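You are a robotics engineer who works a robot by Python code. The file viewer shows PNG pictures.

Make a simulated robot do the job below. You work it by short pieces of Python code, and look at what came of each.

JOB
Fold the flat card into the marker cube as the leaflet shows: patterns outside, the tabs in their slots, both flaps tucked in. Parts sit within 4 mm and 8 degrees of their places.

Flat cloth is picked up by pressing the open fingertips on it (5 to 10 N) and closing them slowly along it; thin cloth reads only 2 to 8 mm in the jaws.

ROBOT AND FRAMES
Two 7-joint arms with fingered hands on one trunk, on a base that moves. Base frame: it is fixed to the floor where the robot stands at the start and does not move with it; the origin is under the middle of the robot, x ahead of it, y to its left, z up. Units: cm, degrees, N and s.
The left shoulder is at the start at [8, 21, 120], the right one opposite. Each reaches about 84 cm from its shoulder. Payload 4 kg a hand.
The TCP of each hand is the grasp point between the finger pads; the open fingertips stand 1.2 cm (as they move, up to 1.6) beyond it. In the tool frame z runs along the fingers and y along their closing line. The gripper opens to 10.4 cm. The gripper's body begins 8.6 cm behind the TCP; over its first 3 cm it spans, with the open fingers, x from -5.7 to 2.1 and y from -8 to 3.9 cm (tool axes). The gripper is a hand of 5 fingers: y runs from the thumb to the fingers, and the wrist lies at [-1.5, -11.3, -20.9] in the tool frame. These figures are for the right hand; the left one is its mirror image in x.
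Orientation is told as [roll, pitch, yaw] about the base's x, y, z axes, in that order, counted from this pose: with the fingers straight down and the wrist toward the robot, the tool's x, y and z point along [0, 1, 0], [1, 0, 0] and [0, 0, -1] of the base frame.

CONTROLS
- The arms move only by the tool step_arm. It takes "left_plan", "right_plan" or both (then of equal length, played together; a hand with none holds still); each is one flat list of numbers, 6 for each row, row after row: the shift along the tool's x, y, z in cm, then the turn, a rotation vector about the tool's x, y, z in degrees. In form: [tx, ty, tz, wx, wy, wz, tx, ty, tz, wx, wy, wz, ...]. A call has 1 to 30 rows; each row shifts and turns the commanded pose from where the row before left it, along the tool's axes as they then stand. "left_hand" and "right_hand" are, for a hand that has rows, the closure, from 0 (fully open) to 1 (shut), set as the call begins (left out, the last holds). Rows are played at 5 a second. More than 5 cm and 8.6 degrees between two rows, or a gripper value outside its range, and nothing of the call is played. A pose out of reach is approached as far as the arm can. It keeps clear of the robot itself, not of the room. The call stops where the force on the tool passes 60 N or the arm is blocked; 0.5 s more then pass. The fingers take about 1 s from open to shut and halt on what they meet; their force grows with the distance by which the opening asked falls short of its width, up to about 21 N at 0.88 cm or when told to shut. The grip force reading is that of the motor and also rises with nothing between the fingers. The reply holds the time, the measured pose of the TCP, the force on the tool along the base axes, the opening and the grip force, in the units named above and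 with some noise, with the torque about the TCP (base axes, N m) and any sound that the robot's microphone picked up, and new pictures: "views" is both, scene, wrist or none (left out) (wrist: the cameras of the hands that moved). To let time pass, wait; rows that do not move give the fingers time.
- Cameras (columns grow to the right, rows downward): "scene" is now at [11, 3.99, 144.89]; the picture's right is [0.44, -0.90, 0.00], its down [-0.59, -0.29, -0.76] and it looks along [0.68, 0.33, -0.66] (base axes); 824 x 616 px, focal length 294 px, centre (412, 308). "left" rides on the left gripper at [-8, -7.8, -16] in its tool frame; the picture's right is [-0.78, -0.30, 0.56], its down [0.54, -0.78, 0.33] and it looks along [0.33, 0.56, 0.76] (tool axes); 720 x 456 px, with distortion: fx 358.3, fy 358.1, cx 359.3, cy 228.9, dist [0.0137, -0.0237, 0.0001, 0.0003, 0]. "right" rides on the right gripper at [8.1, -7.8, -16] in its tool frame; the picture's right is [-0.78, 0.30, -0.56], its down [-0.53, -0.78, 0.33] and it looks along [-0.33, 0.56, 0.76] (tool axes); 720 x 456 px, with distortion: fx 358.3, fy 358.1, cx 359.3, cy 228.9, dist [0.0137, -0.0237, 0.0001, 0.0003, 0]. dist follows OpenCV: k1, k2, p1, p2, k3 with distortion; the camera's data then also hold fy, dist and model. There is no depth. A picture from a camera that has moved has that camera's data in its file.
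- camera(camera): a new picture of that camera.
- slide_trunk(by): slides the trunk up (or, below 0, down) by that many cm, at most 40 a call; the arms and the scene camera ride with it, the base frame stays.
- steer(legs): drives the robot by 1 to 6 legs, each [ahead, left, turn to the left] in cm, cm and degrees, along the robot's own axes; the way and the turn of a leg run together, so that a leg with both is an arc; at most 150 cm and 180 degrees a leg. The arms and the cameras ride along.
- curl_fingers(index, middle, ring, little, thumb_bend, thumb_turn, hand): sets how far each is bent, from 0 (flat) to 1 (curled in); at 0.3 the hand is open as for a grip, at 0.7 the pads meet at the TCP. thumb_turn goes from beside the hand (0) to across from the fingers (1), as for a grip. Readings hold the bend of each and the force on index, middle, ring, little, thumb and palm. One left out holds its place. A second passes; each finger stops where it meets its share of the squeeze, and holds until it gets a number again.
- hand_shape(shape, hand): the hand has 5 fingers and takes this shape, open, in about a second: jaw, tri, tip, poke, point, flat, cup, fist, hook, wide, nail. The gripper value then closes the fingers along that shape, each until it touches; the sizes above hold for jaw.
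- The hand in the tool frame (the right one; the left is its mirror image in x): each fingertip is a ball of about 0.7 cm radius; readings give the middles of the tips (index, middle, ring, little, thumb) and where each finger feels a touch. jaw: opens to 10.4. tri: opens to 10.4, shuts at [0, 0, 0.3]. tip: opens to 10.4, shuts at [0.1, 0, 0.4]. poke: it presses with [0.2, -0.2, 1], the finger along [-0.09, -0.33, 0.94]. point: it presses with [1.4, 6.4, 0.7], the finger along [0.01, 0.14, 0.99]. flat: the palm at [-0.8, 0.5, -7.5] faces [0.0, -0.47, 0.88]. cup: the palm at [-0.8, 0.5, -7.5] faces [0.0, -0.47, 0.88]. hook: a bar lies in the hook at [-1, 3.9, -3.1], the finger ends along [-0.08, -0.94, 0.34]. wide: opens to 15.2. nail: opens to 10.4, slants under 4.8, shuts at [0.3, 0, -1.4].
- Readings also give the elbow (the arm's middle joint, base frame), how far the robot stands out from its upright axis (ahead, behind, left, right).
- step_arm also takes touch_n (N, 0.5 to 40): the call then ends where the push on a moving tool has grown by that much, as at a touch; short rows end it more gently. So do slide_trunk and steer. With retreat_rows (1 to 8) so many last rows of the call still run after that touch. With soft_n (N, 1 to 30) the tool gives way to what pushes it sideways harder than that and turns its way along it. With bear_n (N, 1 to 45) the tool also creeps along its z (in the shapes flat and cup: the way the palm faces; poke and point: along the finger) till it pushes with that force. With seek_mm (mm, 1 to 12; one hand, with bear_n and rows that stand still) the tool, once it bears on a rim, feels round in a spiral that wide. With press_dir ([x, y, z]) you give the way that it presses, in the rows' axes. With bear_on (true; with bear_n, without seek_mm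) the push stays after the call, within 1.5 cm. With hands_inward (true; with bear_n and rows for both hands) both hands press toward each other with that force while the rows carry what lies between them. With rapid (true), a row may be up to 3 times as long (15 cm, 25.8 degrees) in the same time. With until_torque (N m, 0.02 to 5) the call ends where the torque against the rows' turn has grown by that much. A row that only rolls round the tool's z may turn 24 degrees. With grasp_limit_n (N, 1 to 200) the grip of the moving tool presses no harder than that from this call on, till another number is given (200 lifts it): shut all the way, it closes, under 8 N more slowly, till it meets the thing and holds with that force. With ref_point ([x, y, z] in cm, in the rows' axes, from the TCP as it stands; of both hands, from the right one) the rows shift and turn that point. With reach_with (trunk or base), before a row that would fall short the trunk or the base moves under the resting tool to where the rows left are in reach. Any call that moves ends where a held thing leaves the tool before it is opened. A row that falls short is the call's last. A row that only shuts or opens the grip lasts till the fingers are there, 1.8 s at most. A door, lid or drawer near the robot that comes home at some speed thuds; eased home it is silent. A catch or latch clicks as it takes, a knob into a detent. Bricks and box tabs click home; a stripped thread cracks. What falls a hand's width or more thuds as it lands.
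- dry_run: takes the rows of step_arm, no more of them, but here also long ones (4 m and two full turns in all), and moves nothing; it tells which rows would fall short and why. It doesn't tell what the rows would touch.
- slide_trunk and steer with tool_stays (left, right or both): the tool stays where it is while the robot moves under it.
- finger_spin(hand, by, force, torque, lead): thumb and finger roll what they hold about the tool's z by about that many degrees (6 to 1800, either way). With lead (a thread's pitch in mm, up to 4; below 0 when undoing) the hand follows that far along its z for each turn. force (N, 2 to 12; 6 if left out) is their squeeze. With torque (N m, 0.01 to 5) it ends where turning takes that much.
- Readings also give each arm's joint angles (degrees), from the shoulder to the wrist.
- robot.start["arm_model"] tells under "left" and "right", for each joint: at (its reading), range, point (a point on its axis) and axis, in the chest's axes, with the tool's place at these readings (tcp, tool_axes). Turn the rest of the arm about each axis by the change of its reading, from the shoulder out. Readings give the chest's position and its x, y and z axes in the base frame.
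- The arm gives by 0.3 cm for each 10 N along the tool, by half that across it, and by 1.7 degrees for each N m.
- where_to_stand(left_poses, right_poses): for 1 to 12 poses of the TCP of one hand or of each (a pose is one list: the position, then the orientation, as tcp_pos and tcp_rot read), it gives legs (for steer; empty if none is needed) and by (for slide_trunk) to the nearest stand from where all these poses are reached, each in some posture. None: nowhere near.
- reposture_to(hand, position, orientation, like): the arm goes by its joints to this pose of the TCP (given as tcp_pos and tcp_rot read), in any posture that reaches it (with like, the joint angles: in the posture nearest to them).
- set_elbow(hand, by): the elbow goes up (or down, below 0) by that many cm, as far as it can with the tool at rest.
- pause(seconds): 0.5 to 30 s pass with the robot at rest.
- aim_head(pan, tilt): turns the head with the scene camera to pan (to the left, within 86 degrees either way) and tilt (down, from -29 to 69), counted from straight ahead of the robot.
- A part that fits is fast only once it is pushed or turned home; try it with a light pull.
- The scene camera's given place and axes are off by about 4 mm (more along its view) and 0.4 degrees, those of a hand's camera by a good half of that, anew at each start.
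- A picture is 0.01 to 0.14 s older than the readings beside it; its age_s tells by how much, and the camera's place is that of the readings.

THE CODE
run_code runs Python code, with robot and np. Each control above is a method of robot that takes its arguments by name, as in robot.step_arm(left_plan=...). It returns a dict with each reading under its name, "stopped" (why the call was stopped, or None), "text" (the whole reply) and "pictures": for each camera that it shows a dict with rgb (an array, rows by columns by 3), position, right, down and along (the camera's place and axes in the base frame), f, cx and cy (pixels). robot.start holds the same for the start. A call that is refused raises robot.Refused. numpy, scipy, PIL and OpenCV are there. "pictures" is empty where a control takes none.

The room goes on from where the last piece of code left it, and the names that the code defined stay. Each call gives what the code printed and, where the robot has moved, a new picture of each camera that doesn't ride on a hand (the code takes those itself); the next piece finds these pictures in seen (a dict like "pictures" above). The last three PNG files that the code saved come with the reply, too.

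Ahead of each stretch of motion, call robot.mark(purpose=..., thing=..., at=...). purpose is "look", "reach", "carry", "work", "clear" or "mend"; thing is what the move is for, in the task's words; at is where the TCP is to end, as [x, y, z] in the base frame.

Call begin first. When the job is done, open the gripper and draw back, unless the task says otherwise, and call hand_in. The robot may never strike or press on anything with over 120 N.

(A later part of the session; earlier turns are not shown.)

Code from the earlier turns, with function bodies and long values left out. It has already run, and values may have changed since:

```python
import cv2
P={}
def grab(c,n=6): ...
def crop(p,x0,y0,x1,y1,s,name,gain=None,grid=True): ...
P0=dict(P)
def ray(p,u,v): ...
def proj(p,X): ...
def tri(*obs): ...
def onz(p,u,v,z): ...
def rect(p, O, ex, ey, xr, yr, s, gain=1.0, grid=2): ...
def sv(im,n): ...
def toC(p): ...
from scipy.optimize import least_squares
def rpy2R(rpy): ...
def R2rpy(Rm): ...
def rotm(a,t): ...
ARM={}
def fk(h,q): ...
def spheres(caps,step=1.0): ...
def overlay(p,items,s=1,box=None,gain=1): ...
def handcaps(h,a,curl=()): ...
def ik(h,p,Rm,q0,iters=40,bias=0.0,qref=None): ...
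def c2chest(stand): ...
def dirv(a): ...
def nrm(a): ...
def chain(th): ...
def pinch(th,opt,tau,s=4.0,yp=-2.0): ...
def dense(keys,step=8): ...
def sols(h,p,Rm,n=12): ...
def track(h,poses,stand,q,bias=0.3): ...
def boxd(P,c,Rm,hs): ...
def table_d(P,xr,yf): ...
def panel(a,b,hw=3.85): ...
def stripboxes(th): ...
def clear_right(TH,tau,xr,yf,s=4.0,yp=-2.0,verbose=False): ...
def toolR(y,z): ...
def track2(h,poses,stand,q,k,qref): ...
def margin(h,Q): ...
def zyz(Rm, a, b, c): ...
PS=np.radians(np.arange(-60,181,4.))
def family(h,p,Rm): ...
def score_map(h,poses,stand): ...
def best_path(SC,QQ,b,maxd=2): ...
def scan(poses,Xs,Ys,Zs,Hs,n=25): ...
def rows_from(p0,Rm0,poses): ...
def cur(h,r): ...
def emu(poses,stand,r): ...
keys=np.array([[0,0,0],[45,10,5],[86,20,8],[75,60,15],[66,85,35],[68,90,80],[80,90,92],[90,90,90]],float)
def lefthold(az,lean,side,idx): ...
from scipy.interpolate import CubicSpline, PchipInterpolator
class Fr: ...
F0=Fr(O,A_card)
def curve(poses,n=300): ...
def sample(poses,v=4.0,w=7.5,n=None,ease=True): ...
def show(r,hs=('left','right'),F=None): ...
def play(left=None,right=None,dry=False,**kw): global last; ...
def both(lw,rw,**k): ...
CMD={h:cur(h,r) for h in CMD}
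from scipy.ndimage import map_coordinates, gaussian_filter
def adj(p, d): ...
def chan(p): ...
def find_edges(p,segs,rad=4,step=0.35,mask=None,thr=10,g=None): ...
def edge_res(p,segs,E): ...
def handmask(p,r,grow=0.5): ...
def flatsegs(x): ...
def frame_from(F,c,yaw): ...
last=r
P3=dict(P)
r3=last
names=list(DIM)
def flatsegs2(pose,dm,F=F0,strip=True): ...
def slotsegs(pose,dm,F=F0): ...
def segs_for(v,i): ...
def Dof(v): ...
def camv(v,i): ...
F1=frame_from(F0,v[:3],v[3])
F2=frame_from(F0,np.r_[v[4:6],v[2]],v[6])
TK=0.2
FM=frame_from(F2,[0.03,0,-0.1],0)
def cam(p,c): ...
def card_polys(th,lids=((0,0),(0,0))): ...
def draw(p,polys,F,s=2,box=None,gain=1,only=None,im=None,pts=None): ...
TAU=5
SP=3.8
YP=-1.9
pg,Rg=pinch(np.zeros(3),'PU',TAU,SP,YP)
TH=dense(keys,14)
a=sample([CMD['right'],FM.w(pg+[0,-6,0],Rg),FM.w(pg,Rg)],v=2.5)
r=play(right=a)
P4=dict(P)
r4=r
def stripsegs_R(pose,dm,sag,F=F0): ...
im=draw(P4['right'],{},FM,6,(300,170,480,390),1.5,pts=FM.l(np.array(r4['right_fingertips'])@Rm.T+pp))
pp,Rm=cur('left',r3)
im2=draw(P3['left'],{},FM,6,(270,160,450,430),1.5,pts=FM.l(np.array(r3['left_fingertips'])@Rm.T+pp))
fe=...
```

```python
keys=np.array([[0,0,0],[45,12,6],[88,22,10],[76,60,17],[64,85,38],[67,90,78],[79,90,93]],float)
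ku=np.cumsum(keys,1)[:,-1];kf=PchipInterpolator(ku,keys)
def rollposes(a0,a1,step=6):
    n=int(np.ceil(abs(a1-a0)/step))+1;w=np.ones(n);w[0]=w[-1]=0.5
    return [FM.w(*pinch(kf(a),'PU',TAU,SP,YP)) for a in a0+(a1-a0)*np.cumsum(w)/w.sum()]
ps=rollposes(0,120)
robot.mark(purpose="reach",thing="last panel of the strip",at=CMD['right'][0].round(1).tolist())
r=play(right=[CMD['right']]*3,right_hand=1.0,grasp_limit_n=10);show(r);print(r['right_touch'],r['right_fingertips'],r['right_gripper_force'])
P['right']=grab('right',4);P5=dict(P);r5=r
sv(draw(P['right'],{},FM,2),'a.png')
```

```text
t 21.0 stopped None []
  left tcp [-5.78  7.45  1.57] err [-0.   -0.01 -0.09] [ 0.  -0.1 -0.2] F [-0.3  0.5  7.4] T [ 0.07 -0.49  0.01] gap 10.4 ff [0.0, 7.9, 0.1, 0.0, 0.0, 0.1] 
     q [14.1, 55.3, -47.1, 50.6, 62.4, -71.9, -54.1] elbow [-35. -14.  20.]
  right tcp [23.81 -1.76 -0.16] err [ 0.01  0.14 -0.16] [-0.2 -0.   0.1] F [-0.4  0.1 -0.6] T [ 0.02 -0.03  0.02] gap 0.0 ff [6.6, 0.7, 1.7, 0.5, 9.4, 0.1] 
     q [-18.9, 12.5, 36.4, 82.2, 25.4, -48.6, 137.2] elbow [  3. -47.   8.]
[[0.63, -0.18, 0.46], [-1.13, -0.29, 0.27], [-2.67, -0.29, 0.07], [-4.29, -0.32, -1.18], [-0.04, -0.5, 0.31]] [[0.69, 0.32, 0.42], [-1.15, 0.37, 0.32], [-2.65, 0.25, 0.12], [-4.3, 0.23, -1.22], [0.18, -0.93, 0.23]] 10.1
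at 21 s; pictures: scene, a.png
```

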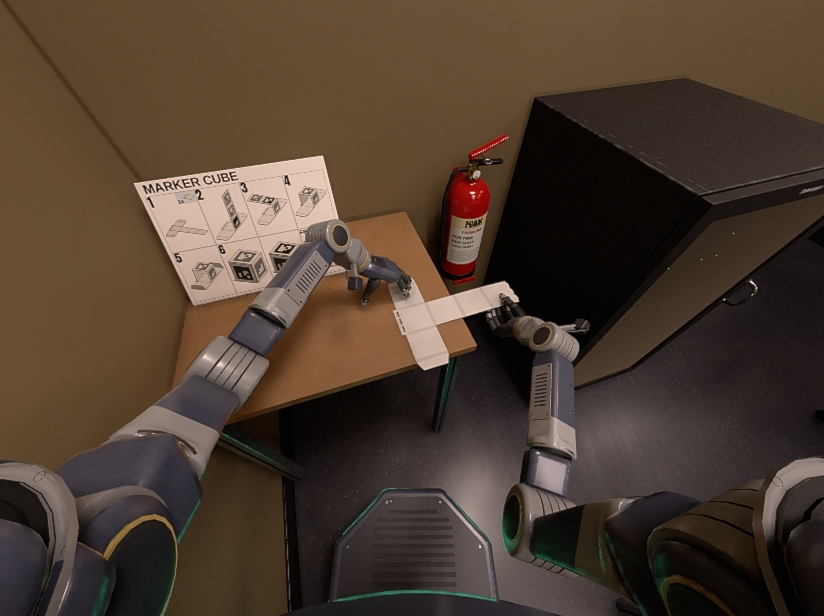

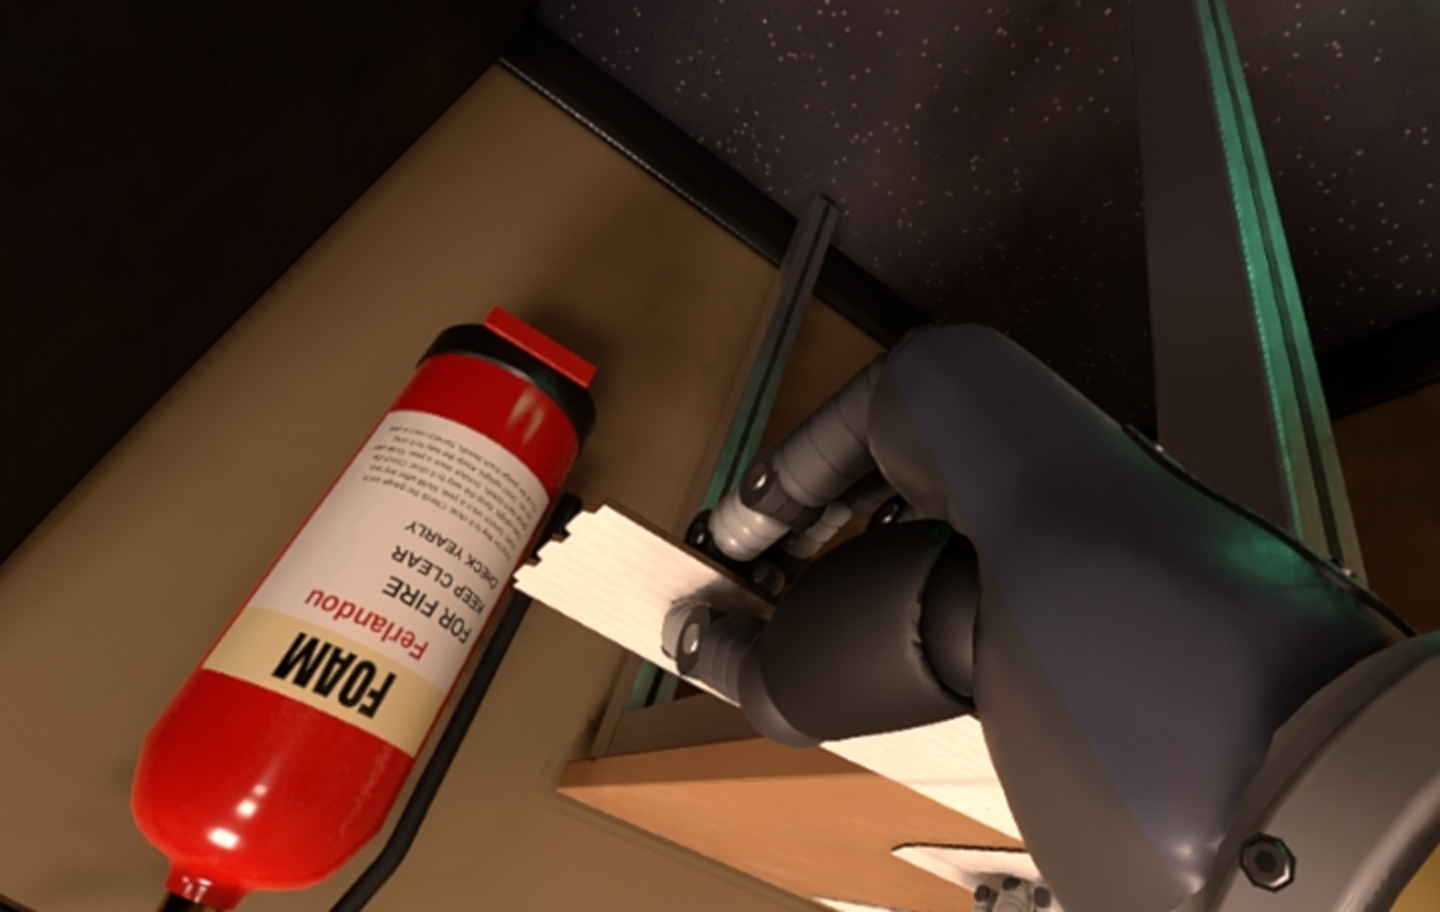

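```python
YO=0.36
def grip(th,F=None):
    p,Rm=pinch(th,'PU',TAU,SP,YP);return (F or FM).w(p+YO*Rm[:,1],Rm)
def rollposes(a0,a1,step=6):
    n=int(np.ceil(abs(a1-a0)/step))+1;w=np.ones(n);w[0]=w[-1]=0.5
    return [grip(kf(a)) for a in a0+(a1-a0)*np.cumsum(w)/w.sum()]
ps=rollposes(0,120)
robot.mark(purpose="work",thing="strip of the card",at=ps[-1][0].round(1).tolist())
r=play(right=ps);show(r);print(r['right_touch'])
for c in ['left','right','scene']: P[c]=grab(c,4)
P6=dict(P);r6=r
pl=card_polys(kf(120))
sv(draw(cam(P['right'],'right'),pl,FM,1.6),'a.png');sv(draw(cam(P['left'],'left'),pl,FM,1.6,gain=1.3),'b.png');sv(draw(cam(P['scene'],'scene'),pl,FM,6,(340,220,540,400)),'c.png')
```

```text
t 25.6 stopped None []
  left tcp [-5.77  7.43  1.62] err [ 0.01 -0.03 -0.04] [ 0.  -0.1 -0.3] F [0.2 0.  6.9] T [ 0.01 -0.47  0.  ] gap 10.4 ff [0.0, 7.5, 0.0, 0.1, 0.0, 0.0] 
     q [14.0, 55.3, -47.0, 50.5, 62.4, -71.9, -54.1] elbow [-35. -15.  20.]
  right tcp [-0.33 -2.03 19.09] err [-0.28 -0.13  0.1 ] [0.2 0.  0.2] F [-1.5  2.   3.8] T [ 0.04  0.02 -0.02] gap 0.0 ff [6.9, 1.9, 1.4, 0.1, 9.0, 0.0] 
     q [-49.8, 6.7, 9.0, 84.8, -116.1, -56.0, 171.3] elbow [  3. -51.   8.]
[[0.66, -0.04, 0.38], [-1.07, -0.26, 0.15], [-2.78, -0.36, 0.0], None, [0.1, -0.31, 0.3]]
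at 26 s; pictures: scene, a.png, b.png, c.png
```

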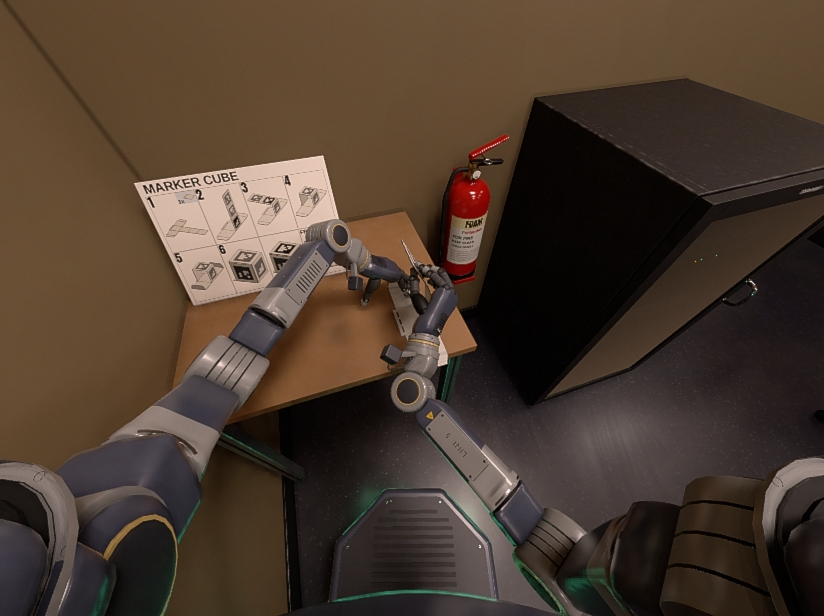

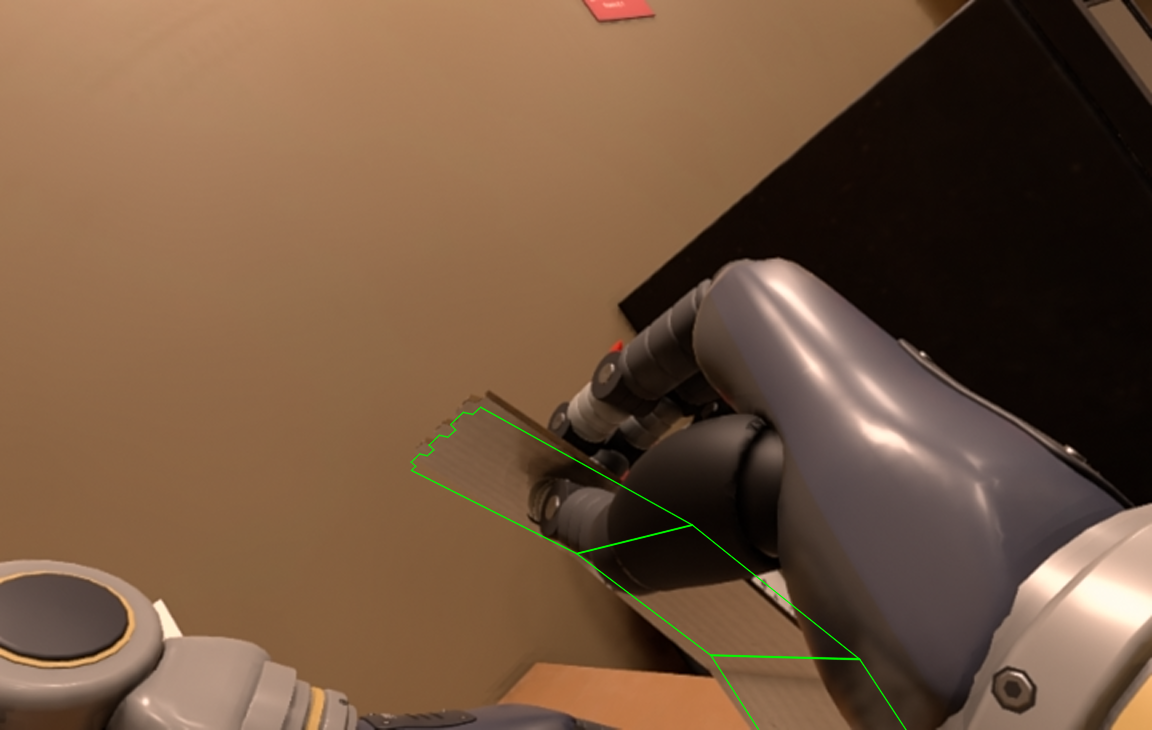

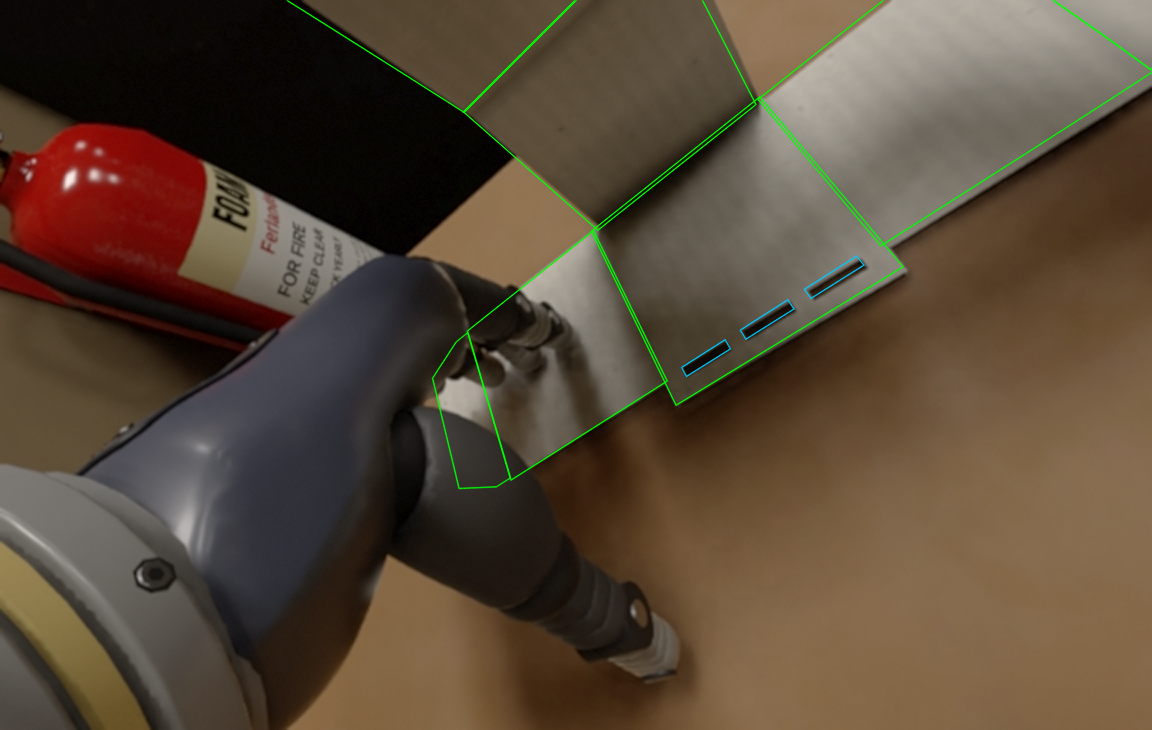

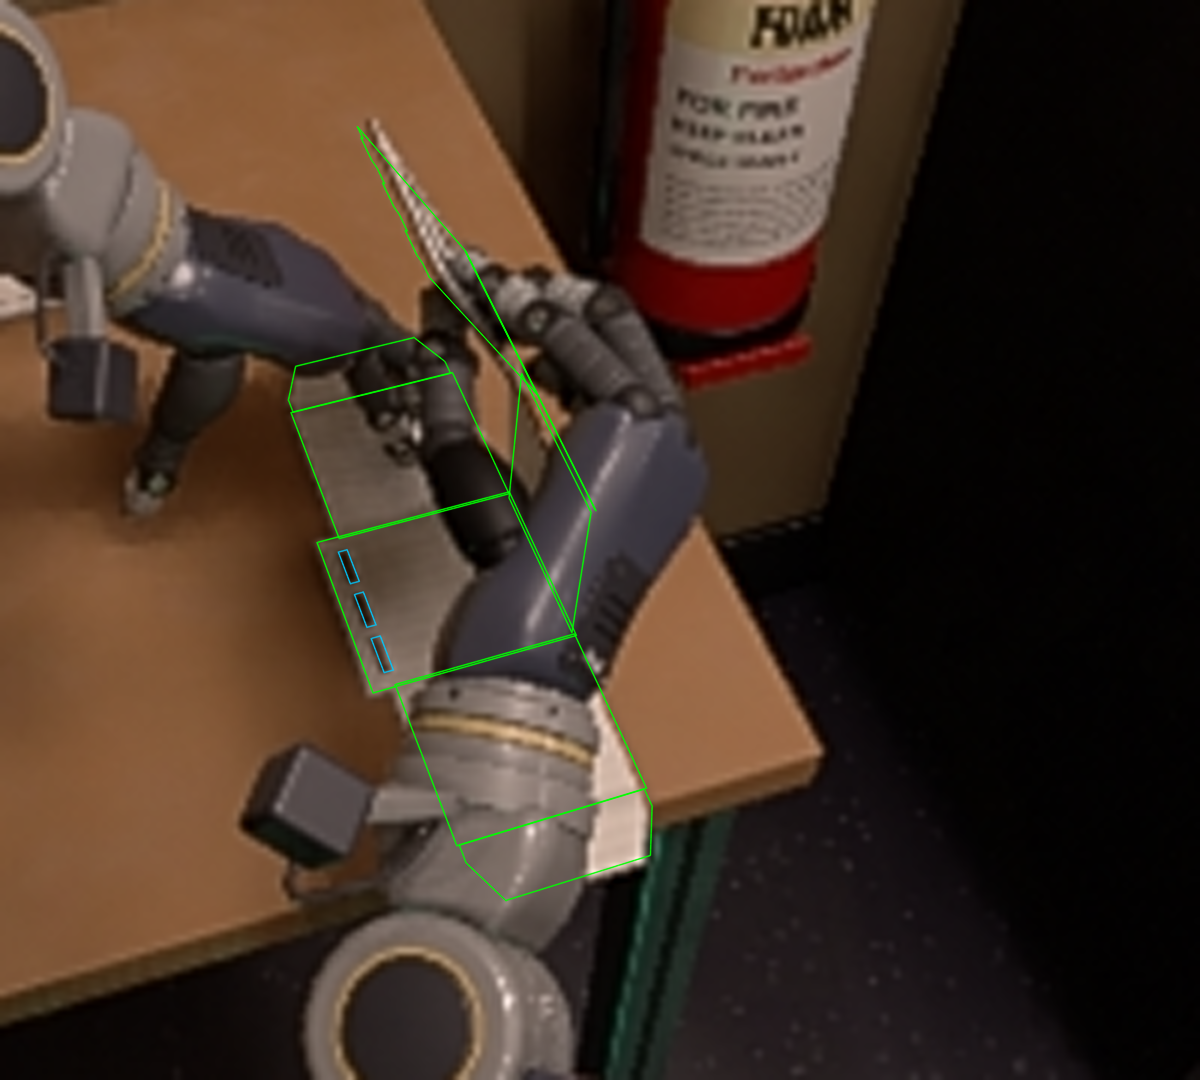

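```python
ps=rollposes(120,262)
play(right=ps,dry=True)
def basesegs(F,pose,lidN=True,lidF=True,right=False):
    G=frame_from(F,np.r_[pose[:2],0],pose[2]);S_=[]
    def add(a,b,n): S_.append((G.w(np.r_[a,0.1]),G.w(np.r_[b,0.1]),G.A@np.r_[n,0]))
    add([-4.93,-3.8],[-4.93,3.8],[1,0])
    for s in (1,-1):
        add([-4.75,s*4.09],[-4.2,s*4.09],[0,-s])
        if (s==1 and lidF) or (s==-1 and lidN):
            add([-3.98,s*4.4],[-3.98,s*11],[1,0])
            if right: add([3.92,s*4.4],[3.92,s*11],[-1,0])
    for y in (-2.41,0,2.41):
        add([-4.21,y-.7],[-4.21,y+.7],[-1,0])
        for s in (1,-1): add([-4.1,y+s*.9],[-3.9,y+s*.9],[0,s])
    return S_,G
def fit_base(p,F,r,x0=(0,0,0),rads=(8,3,2),thr=5,**k):
    x=np.array(x0,float);m=handmask(p,r);g=gaussian_filter(np.sqrt(p['rgb'][...,2].astype(float))*16,0.7)
    for rad in rads:
        E=find_edges(p,basesegs(F,x,**k)[0],rad,step=0.2,mask=m,thr=thr,g=g)
        if rad>3: E=[e for e in E if e[0]<len(basesegs(F,x,**k)[0])-9]
        x=least_squares(lambda x:edge_res(p,basesegs(F,x,**k)[0],E)-0.15,x,loss='soft_l1',f_scale=0.4).x
    print('base',x,len(E),np.median(np.abs(edge_res(p,basesegs(F,x,**k)[0],E)-.15)).round(2))
    return basesegs(F,x,**k)[1]
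G=fit_base(cam(P3['left'],'left'),FM,r3,right=True)
G=fit_base(cam(P6['left'],'left'),FM,r6,x0=(-0.2,0,-1.5),right=True)
sv(draw(cam(P['left'],'left'),card_polys(kf(120)),G,1.6,gain=1.3),'b.png')
```

```text
dry 25 every row is in reach
right fingertips at the last pose, as now bent (base frame): [[67.1, 31.9, 87.1], [67.2, 31.6, 88.9], [67.2, 31.3, 90.4], [66.3, 30.7, 92.0], [67.5, 30.7, 87.5]]
base [-0.08 -0.   -0.05] 167 0.12
base [-0.1  -0.1  -1.04] 170 0.29
at 26 s; pictures: scene, b.png
```

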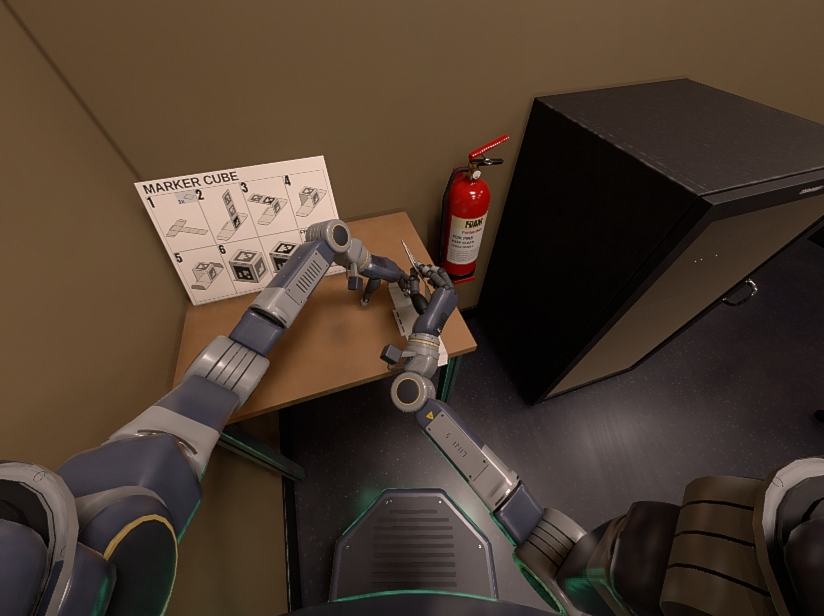

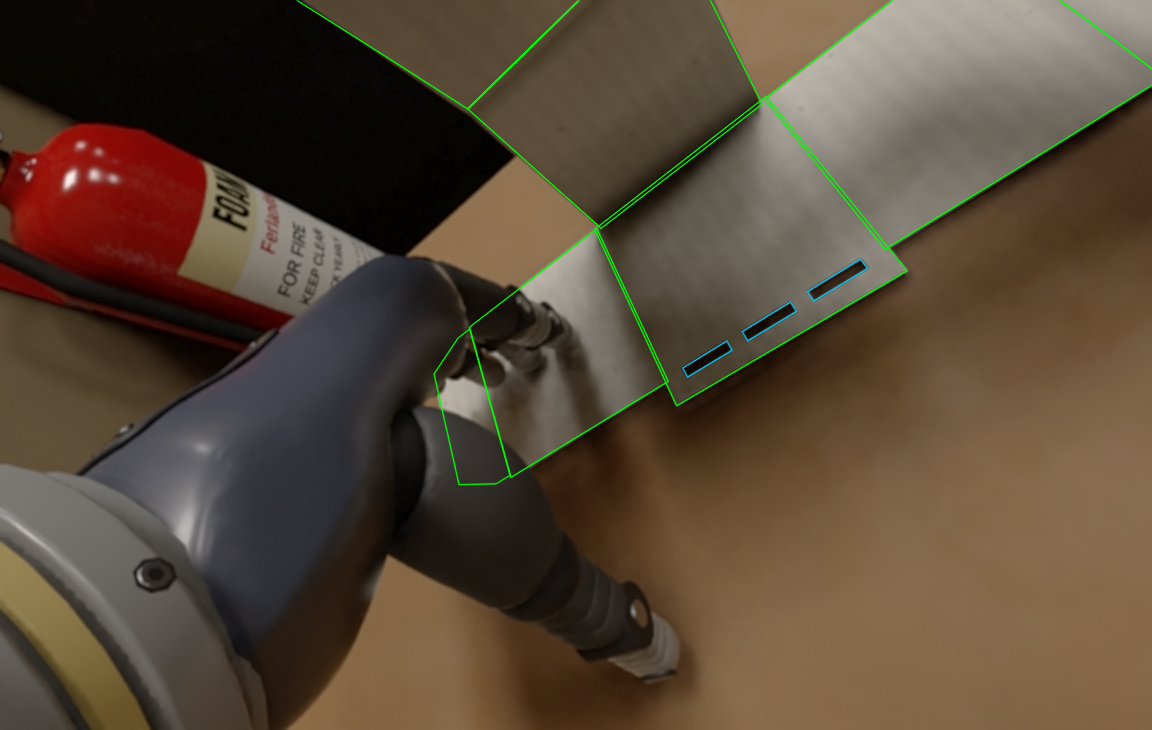

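```python
def tochest(r,p,Rm):
    A=np.array(r['chest axes']).T;return A.T@(p-np.array(r['chest position'])),A.T@Rm
lo,hi=ARM['right']['rng'].T
print('swivel ',' '.join('%4d'%x for x in np.degrees(PS[8:48:2])))
for a_ in range(120,281,15):
    th=kf(min(a_,262));th=th+np.array([0,0,a_-th.sum()])
    Q,El=family('right',*tochest(last,*grip(th)))
    for b in [1,0]:
        m=np.minimum(Q[b]-lo,hi-Q[b]).min(1)
        print(a_,b,' ',' '.join('%4d'%x if x>=0 else '   .' for x in m[8:48:2]),'| j5,j6,j7 at 0/40/80:',Q[b,15,4:].round(),Q[b,25,4:].round(),Q[b,35,4:].round())
Q,El=family('right',*tochest(last,*cur('right',last)));i=np.abs(Q[1]-last['right_joint angles']).max(1).argmin();print(np.degrees(PS[i]),Q[1,i])
```

```text
swivel   -28  -20  -12   -4    4   12   20   28   36   44   52   59   68   76   84   92  100  108  116  124
120 1      .    .    .    .    2    4    5    5    5    4    3    1    .    .    .    .    .    .    .    . | j5,j6,j7 at 0/40/80: [-115.  -57.  171.] [-83. -83. 167.] [ -52. -107.  177.]
120 0     29   25   19   45   55   50   45   40   34   29   24   19   14    9    5    1    .    .    .    . | j5,j6,j7 at 0/40/80: [65. 57. -9.] [ 97.  83. -13.] [128. 107.  -3.]
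135 1      1    .    .    .    2    5    7    9    9   10   10    9    8    6    3    0    .    .    .    . | j5,j6,j7 at 0/40/80: [-129.  -56.  172.] [-94. -79. 162.] [ -62. -104.  167.]
135 0     28   24   19   45   56   52   48   43   38   33   27   22   18   13    8    4    0    .    .    . | j5,j6,j7 at 0/40/80: [51. 56. -8.] [ 86.  79. -18.] [118. 104. -13.]
150 1      .    .    .    .    1    5    8   10   12   14   15   15   14   14   12    9    5    1    .    . | j5,j6,j7 at 0/40/80: [-144.  -56.  173.] [-106.  -75.  158.] [-73. -99. 159.]
150 0     26   22   20   46   57   54   50   46   41   37   32   27   22   18   13    9    5    1    .    . | j5,j6,j7 at 0/40/80: [36. 56. -7.] [ 74.  75. -22.] [107.  99. -21.]
165 1      .    .    .    .    .    4    8   12   15   17   19   20   20   21   20   15   11    7    3    0 | j5,j6,j7 at 0/40/80: [-160.  -55.  175.] [-118.  -70.  156.] [-84. -92. 151.]
165 0     22   19   23   49   58   56   53   50   46   42   38   34   29   24   20   15   11    7    3    0 | j5,j6,j7 at 0/40/80: [20. 55. -5.] [ 62.  70. -24.] [ 96.  92. -29.]
180 1      6    1    .    .    .    1    8   12   16   19   22   24   26   27   24   20   16   11    6    2 | j5,j6,j7 at 0/40/80: [-177.  -55.  177.] [-132.  -65.  154.] [-96. -85. 145.]
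180 0     17   18   27   53   59   58   57   54   52   47   42   38   33   29   24   20   16   11    6    2 | j5,j6,j7 at 0/40/80: [ 3. 55. -3.] [ 48.  65. -26.] [ 84.  85. -35.]
195 1      5    1    .    .    .    .    .    5   14   22   26   29   32   28   24   20   15   11    6    2 | j5,j6,j7 at 0/40/80: [167. -54. 177.] [-145.  -58.  151.] [-106.  -76.  137.]
195 0     20   22   30   57   61   61   61   58   52   47   42   37   33   28   24   20   15   11    6    2 | j5,j6,j7 at 0/40/80: [-13.  54.  -3.] [ 35.  58. -29.] [ 74.  76. -43.]
210 1      3    0    .    .    .    .    .    .    0   10   20   29   32   28   24   20   15   11    6    2 | j5,j6,j7 at 0/40/80: [151. -53. 178.] [-158.  -51.  149.] [-115.  -67.  130.]
210 0     24   25   32   59   63   64   57   56   51   46   41   37   32   28   24   20   15   11    6    2 | j5,j6,j7 at 0/40/80: [-29.  53.  -2.] [ 22.  51. -31.] [ 65.  67. -50.]
225 1      0    .    .    .    .    0    4    .    .    .    8   18   28   28   24   20   15   11    7    2 | j5,j6,j7 at 0/40/80: [134. -51. 179.] [-172.  -43.  149.] [-123.  -56.  123.]
225 0     26   27   34   60   65   58   52   51   50   45   41   37   32   28   24   20   15   11    7    2 | j5,j6,j7 at 0/40/80: [-46.  51.  -1.] [  8.  43. -31.] [ 57.  56. -57.]
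240 1      .    .    .    .    .    .    2    9    .    .    .    8   20   29   25   20   16   12    7    2 | j5,j6,j7 at 0/40/80: [ 118.  -50. -179.] [172. -35. 151.] [-128.  -45.  115.]
240 0     28   29   34   60   67   53   47   46   47   45   41   37   33   29   25   20   16   12    7    2 | j5,j6,j7 at 0/40/80: [-62.  50.   1.] [ -8.  35. -29.] [ 52.  45. -65.]
255 1      .    .    .    .    .    .    .    4   12    0    .    1   16   29   25   21   17   12    8    3 | j5,j6,j7 at 0/40/80: [ 103.  -47. -179.] [156. -27. 154.] [-129.  -34.  104.]
255 0     26   27   31   56   66   50   45   45   46   45   41   37   33   29   25   21   17   12    8    3 | j5,j6,j7 at 0/40/80: [-77.  47.   1.] [-24.  27. -26.] [ 51.  34. -76.]
270 1      .    .    .    .    .    .    .    .    .    8    5    .   14   30   26   22   18   13    9    4 | j5,j6,j7 at 0/40/80: [  86.  -46. -176.] [129. -20. 169.] [-124.  -22.   88.]
270 0     25   25   30   54   61   49   45   44   45   45   41   37   34   30   26   22   18   13    9    4 | j5,j6,j7 at 0/40/80: [-94.  46.   4.] [-51.  20. -11.] [ 56.  22. -92.]
0.0 [ -42.04    7.06    0.2    83.98 -114.94  -56.98  171.03]
at 26 s; pictures: none, as the robot has not moved
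```

```python
def grip(th,F=None,lag=5.0,yo=0.22,sp=None,yp=None):
    p,Rm=pinch(th,'PU',TAU,SP if sp is None else sp,YP if yp is None else yp)
    Rm=rotm([0,-1,0],np.radians(lag))@Rm
    return (F or FM).w(p+yo*Rm[:,1],Rm)
def rollposes(a0,a1,step=6,blend=False):
    n=int(np.ceil(abs(a1-a0)/step))+1;w=np.ones(n);w[0]=w[-1]=0.5;u=np.cumsum(w)/w.sum()
    return [grip(kf(a0+(a1-a0)*t),lag=5*min(1,t*2) if blend else 5,yo=0.36-0.14*min(1,t*2) if blend else 0.22) for t in u]
ps=rollposes(120,195,5.5,True)
robot.mark(purpose="work",thing="strip of the card",at=ps[-1][0].round(1).tolist())
r=play(right=ps);show(r);print(r['right_touch'])
for c in ['left','right','scene']: P[c]=grab(c,4)
P7=dict(P);r7=r
G=fit_base(cam(P['left'],'left'),FM,r,x0=(-0.1,-0.1,-1))
pl=card_polys(kf(195))
sv(draw(cam(P['right'],'right'),pl,G,1.6),'a.png');sv(draw(cam(P['left'],'left'),pl,G,1.6,gain=1.3),'b.png');sv(draw(cam(P['scene'],'scene'),pl,G,6,(340,240,540,420)),'c.png')
```

```text
t 29.2 stopped None []
  left tcp [-5.68  7.29  1.73] err [ 0.1  -0.17  0.07] [-0.1 -0.  -0.6] F [-0.6 -2.   8.7] T [ 0.04 -0.41 -0.06] gap 10.4 ff [0.0, 7.6, 0.0, 0.0, 0.0, 0.0] 
     q [14.1, 55.3, -47.0, 50.7, 62.4, -72.1, -54.1] elbow [-35. -15.  20.]
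  right tcp [-3.26 -1.98 10.29] err [-0.04 -0.08 -0.09] [ 0.1 -0.   0. ] F [ 0.5  1.7 -0.5] T [0.01 0.08 0.01] gap 0.0 ff [9.0, 0.0, 0.0, 0.0, 9.2, 0.1] 
     q [48.5, 17.4, -91.4, 69.4, -162.2, -53.1, 157.1] elbow [ 13. -50.   9.]
[[0.88, 0.11, 0.49], None, None, None, [0.01, -0.35, 0.25]]
base [ 0.11 -0.12 -0.5 ] 136 0.21
at 29 s; pictures: scene, a.png, b.png, c.png
```

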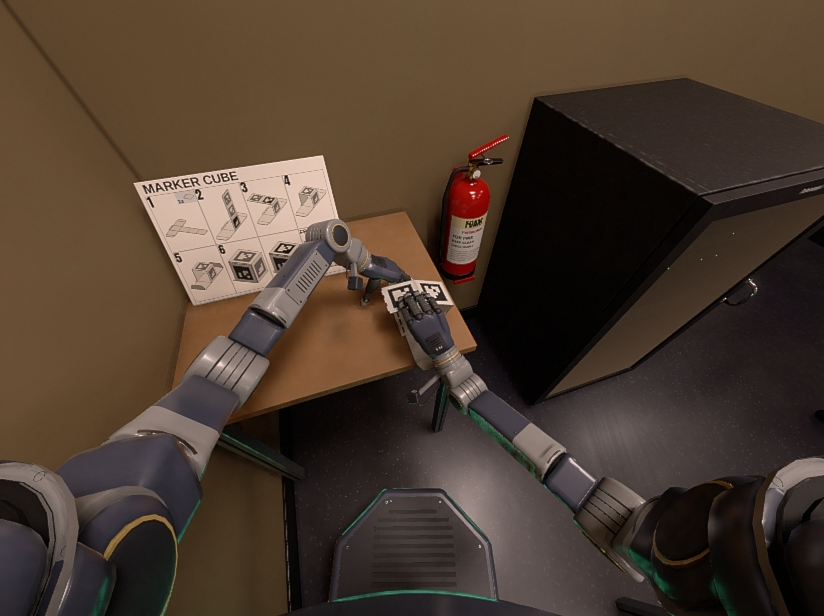

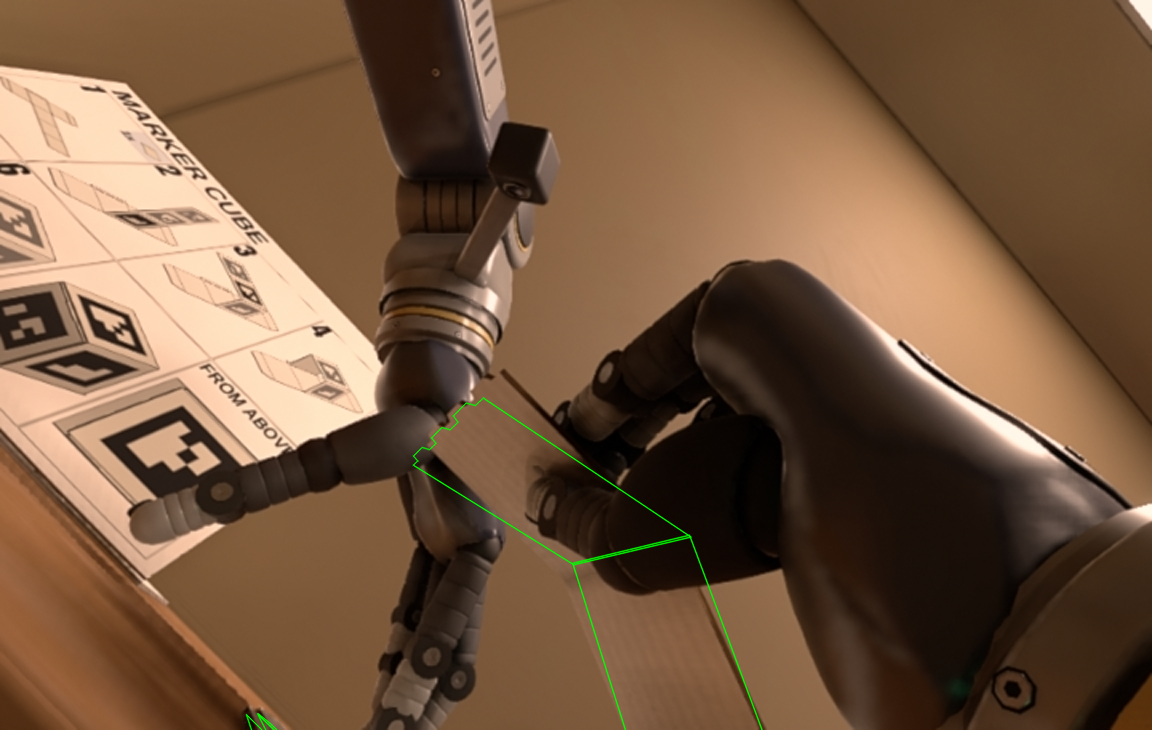

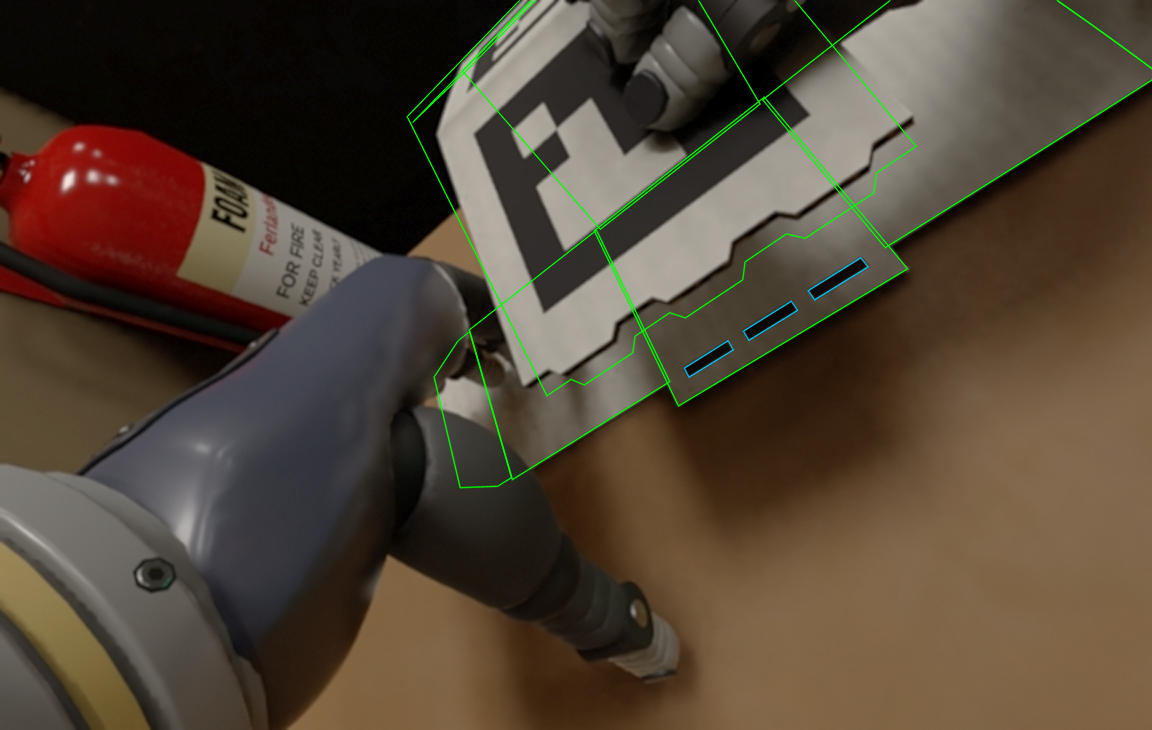

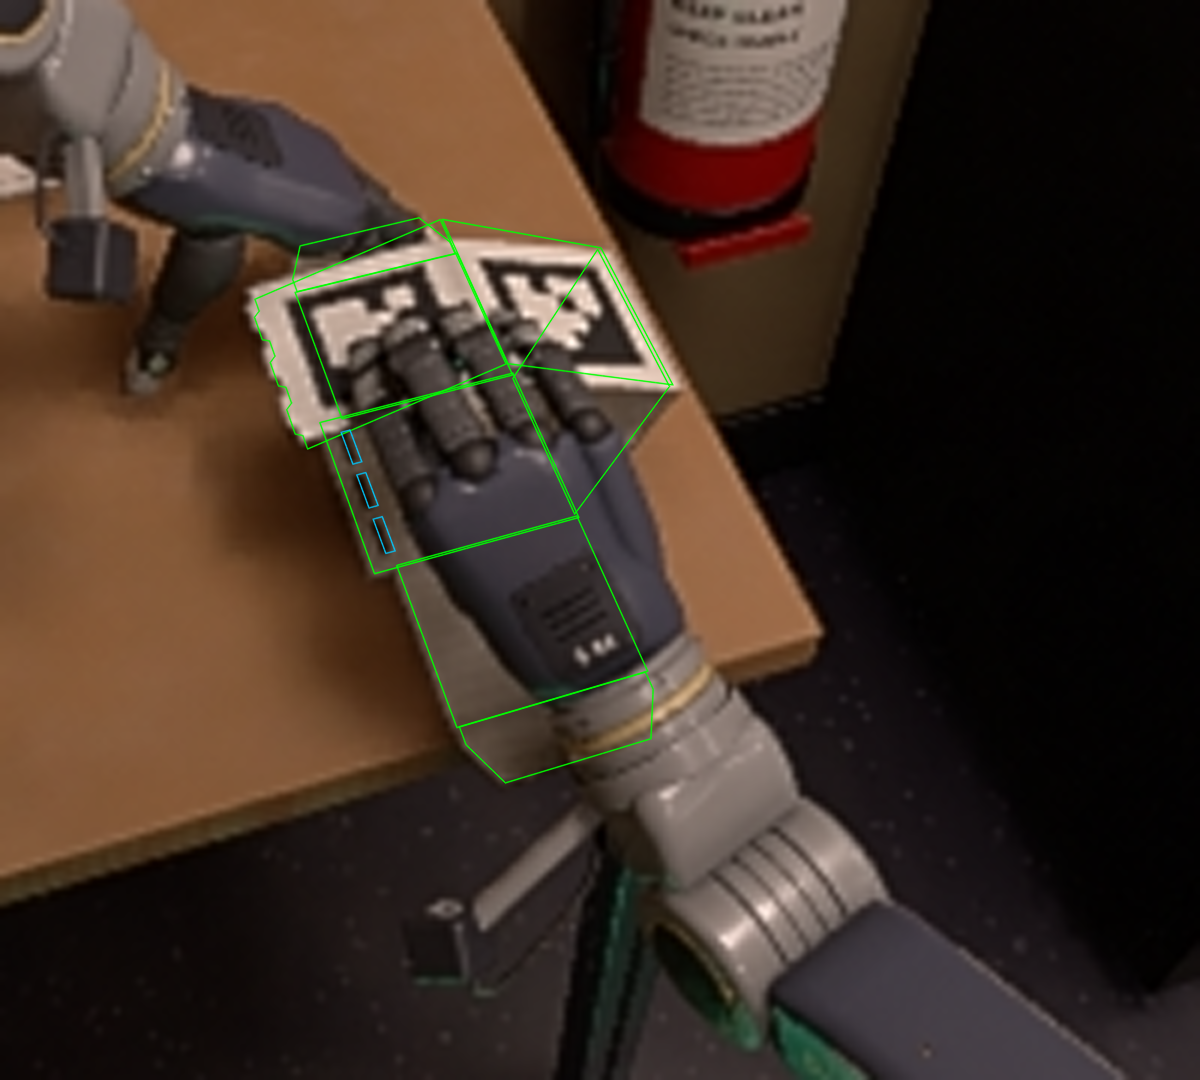

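```python
def occluded(o,X,polysW,skip):
    occ=np.zeros(len(X),bool)
    for k,(V,n) in polysW.items():
        if k==skip or k.startswith('slot'): continue
        d=X-o;den=d@n;t=((V[0]-o)@n)/np.where(np.abs(den)<1e-9,1e-9,den)
        Hh=o+d*t[:,None];e1=V[1]-V[0];e1/=np.linalg.norm(e1);e2=np.cross(n,e1)
        poly=np.c_[(V-V[0])@e1,(V-V[0])@e2].astype(np.float32);q=np.c_[(Hh-V[0])@e1,(Hh-V[0])@e2]
        cand=np.where((t>0)&((1-t)*np.linalg.norm(d,axis=1)>0.45))[0]
        for i in cand:
            if cv2.pointPolygonTest(poly,(float(q[i,0]),float(q[i,1])),True)>-0.25: occ[i]=True
    return occ
def free_edges(k,V):
    n=len(V)
    if k in('A','B'): return [0,2]
    if k=='C': return list(range(n-1))
    if k=='base': return [3]
    if k.startswith('lid'): return [1,3]
    if k.startswith('flap'): return [1,2,3,4,5]
    return [0,1,2,3]
def segsW(polys,F,o):
    PW={};S_=[]
    for k,(V,n) in polys.items():
        Vw=V@F.A.T+F.O;nw=F.A@n;Vw=Vw+nw*TK/2*np.sign((o-Vw[0])@nw);PW[k]=(Vw,nw)
        for i in free_edges(k,V): S_.append((Vw[i],Vw[(i+1)%len(V)],k))
    return S_,PW
def hand_occ(o,X,r,grow=0.35):
    occ=np.zeros(len(X),bool)
    for h in ['left','right']:
        a=float(np.clip(1-r[h+'_finger_gap']/10.4,0,1));C,Rr=spheres(handcaps(h,a),0.6);pp,Rm=cur(h,r);C=C@Rm.T+pp
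        keep=np.linalg.norm(C-o,axis=1)>Rr+2.5;C=C[keep];Rr=Rr[keep]
        d=X-o;Ln=np.linalg.norm(d,axis=1);d=d/Ln[:,None];t=(C-o)@d.T
        dist2=((C-o)**2).sum(1)[:,None]-t**2
        occ|=((dist2<(Rr[:,None]+grow)**2)&(t>0)&(t<Ln[None])).any(0)
    return occ
def find2(p,polys,F,r,rad,only=None,thr=5,step=0.25):
    o=np.array(p['position']);S_,PW=segsW(polys,F,o);g=gaussian_filter(np.sqrt(p['rgb'].astype(float))*16,(0.6,0.6,0));out=[]
    for j,(a,b,k) in enumerate(S_):
        if only and not any(k.startswith(x) for x in only): continue
        Ln=np.linalg.norm(b-a)
        if Ln<0.45: continue
        n=max(2,int(Ln/step));ts=(np.arange(n)+1)/(n+1);X=a+(b-a)*ts[:,None]
        if ((X-o)@p['along']).min()<2: continue
        vis=~occluded(o,X,PW,k)&~hand_occ(o,X,r)
        U=proj(p,X);U2=proj(p,X+(b-a)*0.01);V,nw=PW[k]
        inw=np.cross(nw,b-a);inw/=np.linalg.norm(inw)
        if inw@(V.mean(0)-a)<0: inw=-inw
        U3=proj(p,X+0.1*inw)
        for t,u,u2,u3,vv in zip(ts,U,U2,U3,vis):
            if not vv or not(rad+3<u[0]<g.shape[1]-rad-4 and rad+3<u[1]<g.shape[0]-rad-4): continue
            tg=u2-u;tg/=np.linalg.norm(tg);nn=np.array([-tg[1],tg[0]])
            if nn@(u3-u)<0: nn=-nn
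            s=np.arange(-rad-1,rad+1.01,0.25);pts=u+s[:,None]*nn
            v=np.mean([map_coordinates(g[...,2],[(pts+q*tg)[:,1],(pts+q*tg)[:,0]],order=1) for q in (-1,0,1)],0)
            d=v[8:]-v[:-8]
            if k.startswith('slot'): d=-d
            else: d=np.maximum(d,-0.6*d)
            i=(d*np.exp(-0.5*(s[4:-4]/rad)**2)).argmax()
            if d[i]<thr or i==0 or i==len(d)-1: continue
            l0=max(0,i-4);h0=min(len(d),i+5);w=np.maximum(d[l0:h0]-0.6*d[i],0);ss=(s[4:-4][l0:h0]*w).sum()/w.sum()
            out.append((j,t,u+ss*nn,nn))
    return out
def fitmodel(model,x0,sig,vs,r,rads=(10,5,3,2),only=None,camnoise=0.0,verbose=True):
    x0=np.array(x0,float);sig=np.array(sig,float);n=len(x0);x=np.r_[x0,np.zeros(3*len(vs))]
    def cv_(x,i):
        q=dict(vs[i]);q['position']=np.array(q['position'])+x[n+3*i:n+3*i+3];return q
    cn=np.array(camnoise if np.ndim(camnoise) else [camnoise]*len(vs))+1e-4
    for rad in rads:
        pl,F=model(x[:n]);Es=[find2(cv_(x,i),pl,F,r,rad if 'dist' in p else max(1.5,rad/3),only) for i,p in enumerate(vs)]
        def rs(x):
            pl,F=model(x[:n]);return [edge_res(cv_(x,i),segsW(pl,F,vs[i]['position'])[0],E) for i,E in enumerate(Es)]
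        x=least_squares(lambda x:np.concatenate(rs(x)+[(x[:n]-x0)/sig*0.5,x[n:]/np.repeat(cn,3)*0.5]),x,loss='cauchy',f_scale=max(0.6,rad/4)).x
    if verbose: print('fit',x[:n],'cam',x[n:],[(len(e),float(np.median(np.abs(e)).round(2)) if len(e) else 0) for e in rs(x)])
    return x[:n],[cv_(x,i) for i in range(len(vs))]
def model_strip(x): return card_polys(x[3:6]),frame_from(FM,np.r_[x[:2],0],x[2])
vs=[cam(P[c],c) for c in ['left','scene','right']]
x,vs2=fitmodel(model_strip,[0.1,-0.1,-0.5,62,94,25],[1,1,2,10,10,10],vs,r7,rads=(14,8,4,2),camnoise=[0,0.2,0.3])
pl,G=model_strip(x)
sv(draw(vs2[2],pl,G,1.6),'a.png');sv(draw(vs2[0],pl,G,1.6,gain=1.3),'b.png');sv(draw(vs2[1],pl,G,6,(340,240,540,420)),'c.png')
```

```text
fit [ 0.09 -0.14 -0.52 59.84 95.82 26.25] cam [-0.    0.   -0.   -0.03 -0.21  0.15  0.3  -0.05  0.02] [(219, 0.25), (230, 0.11), (118, 0.21)]
at 29 s; pictures: a.png, b.png, c.png
```

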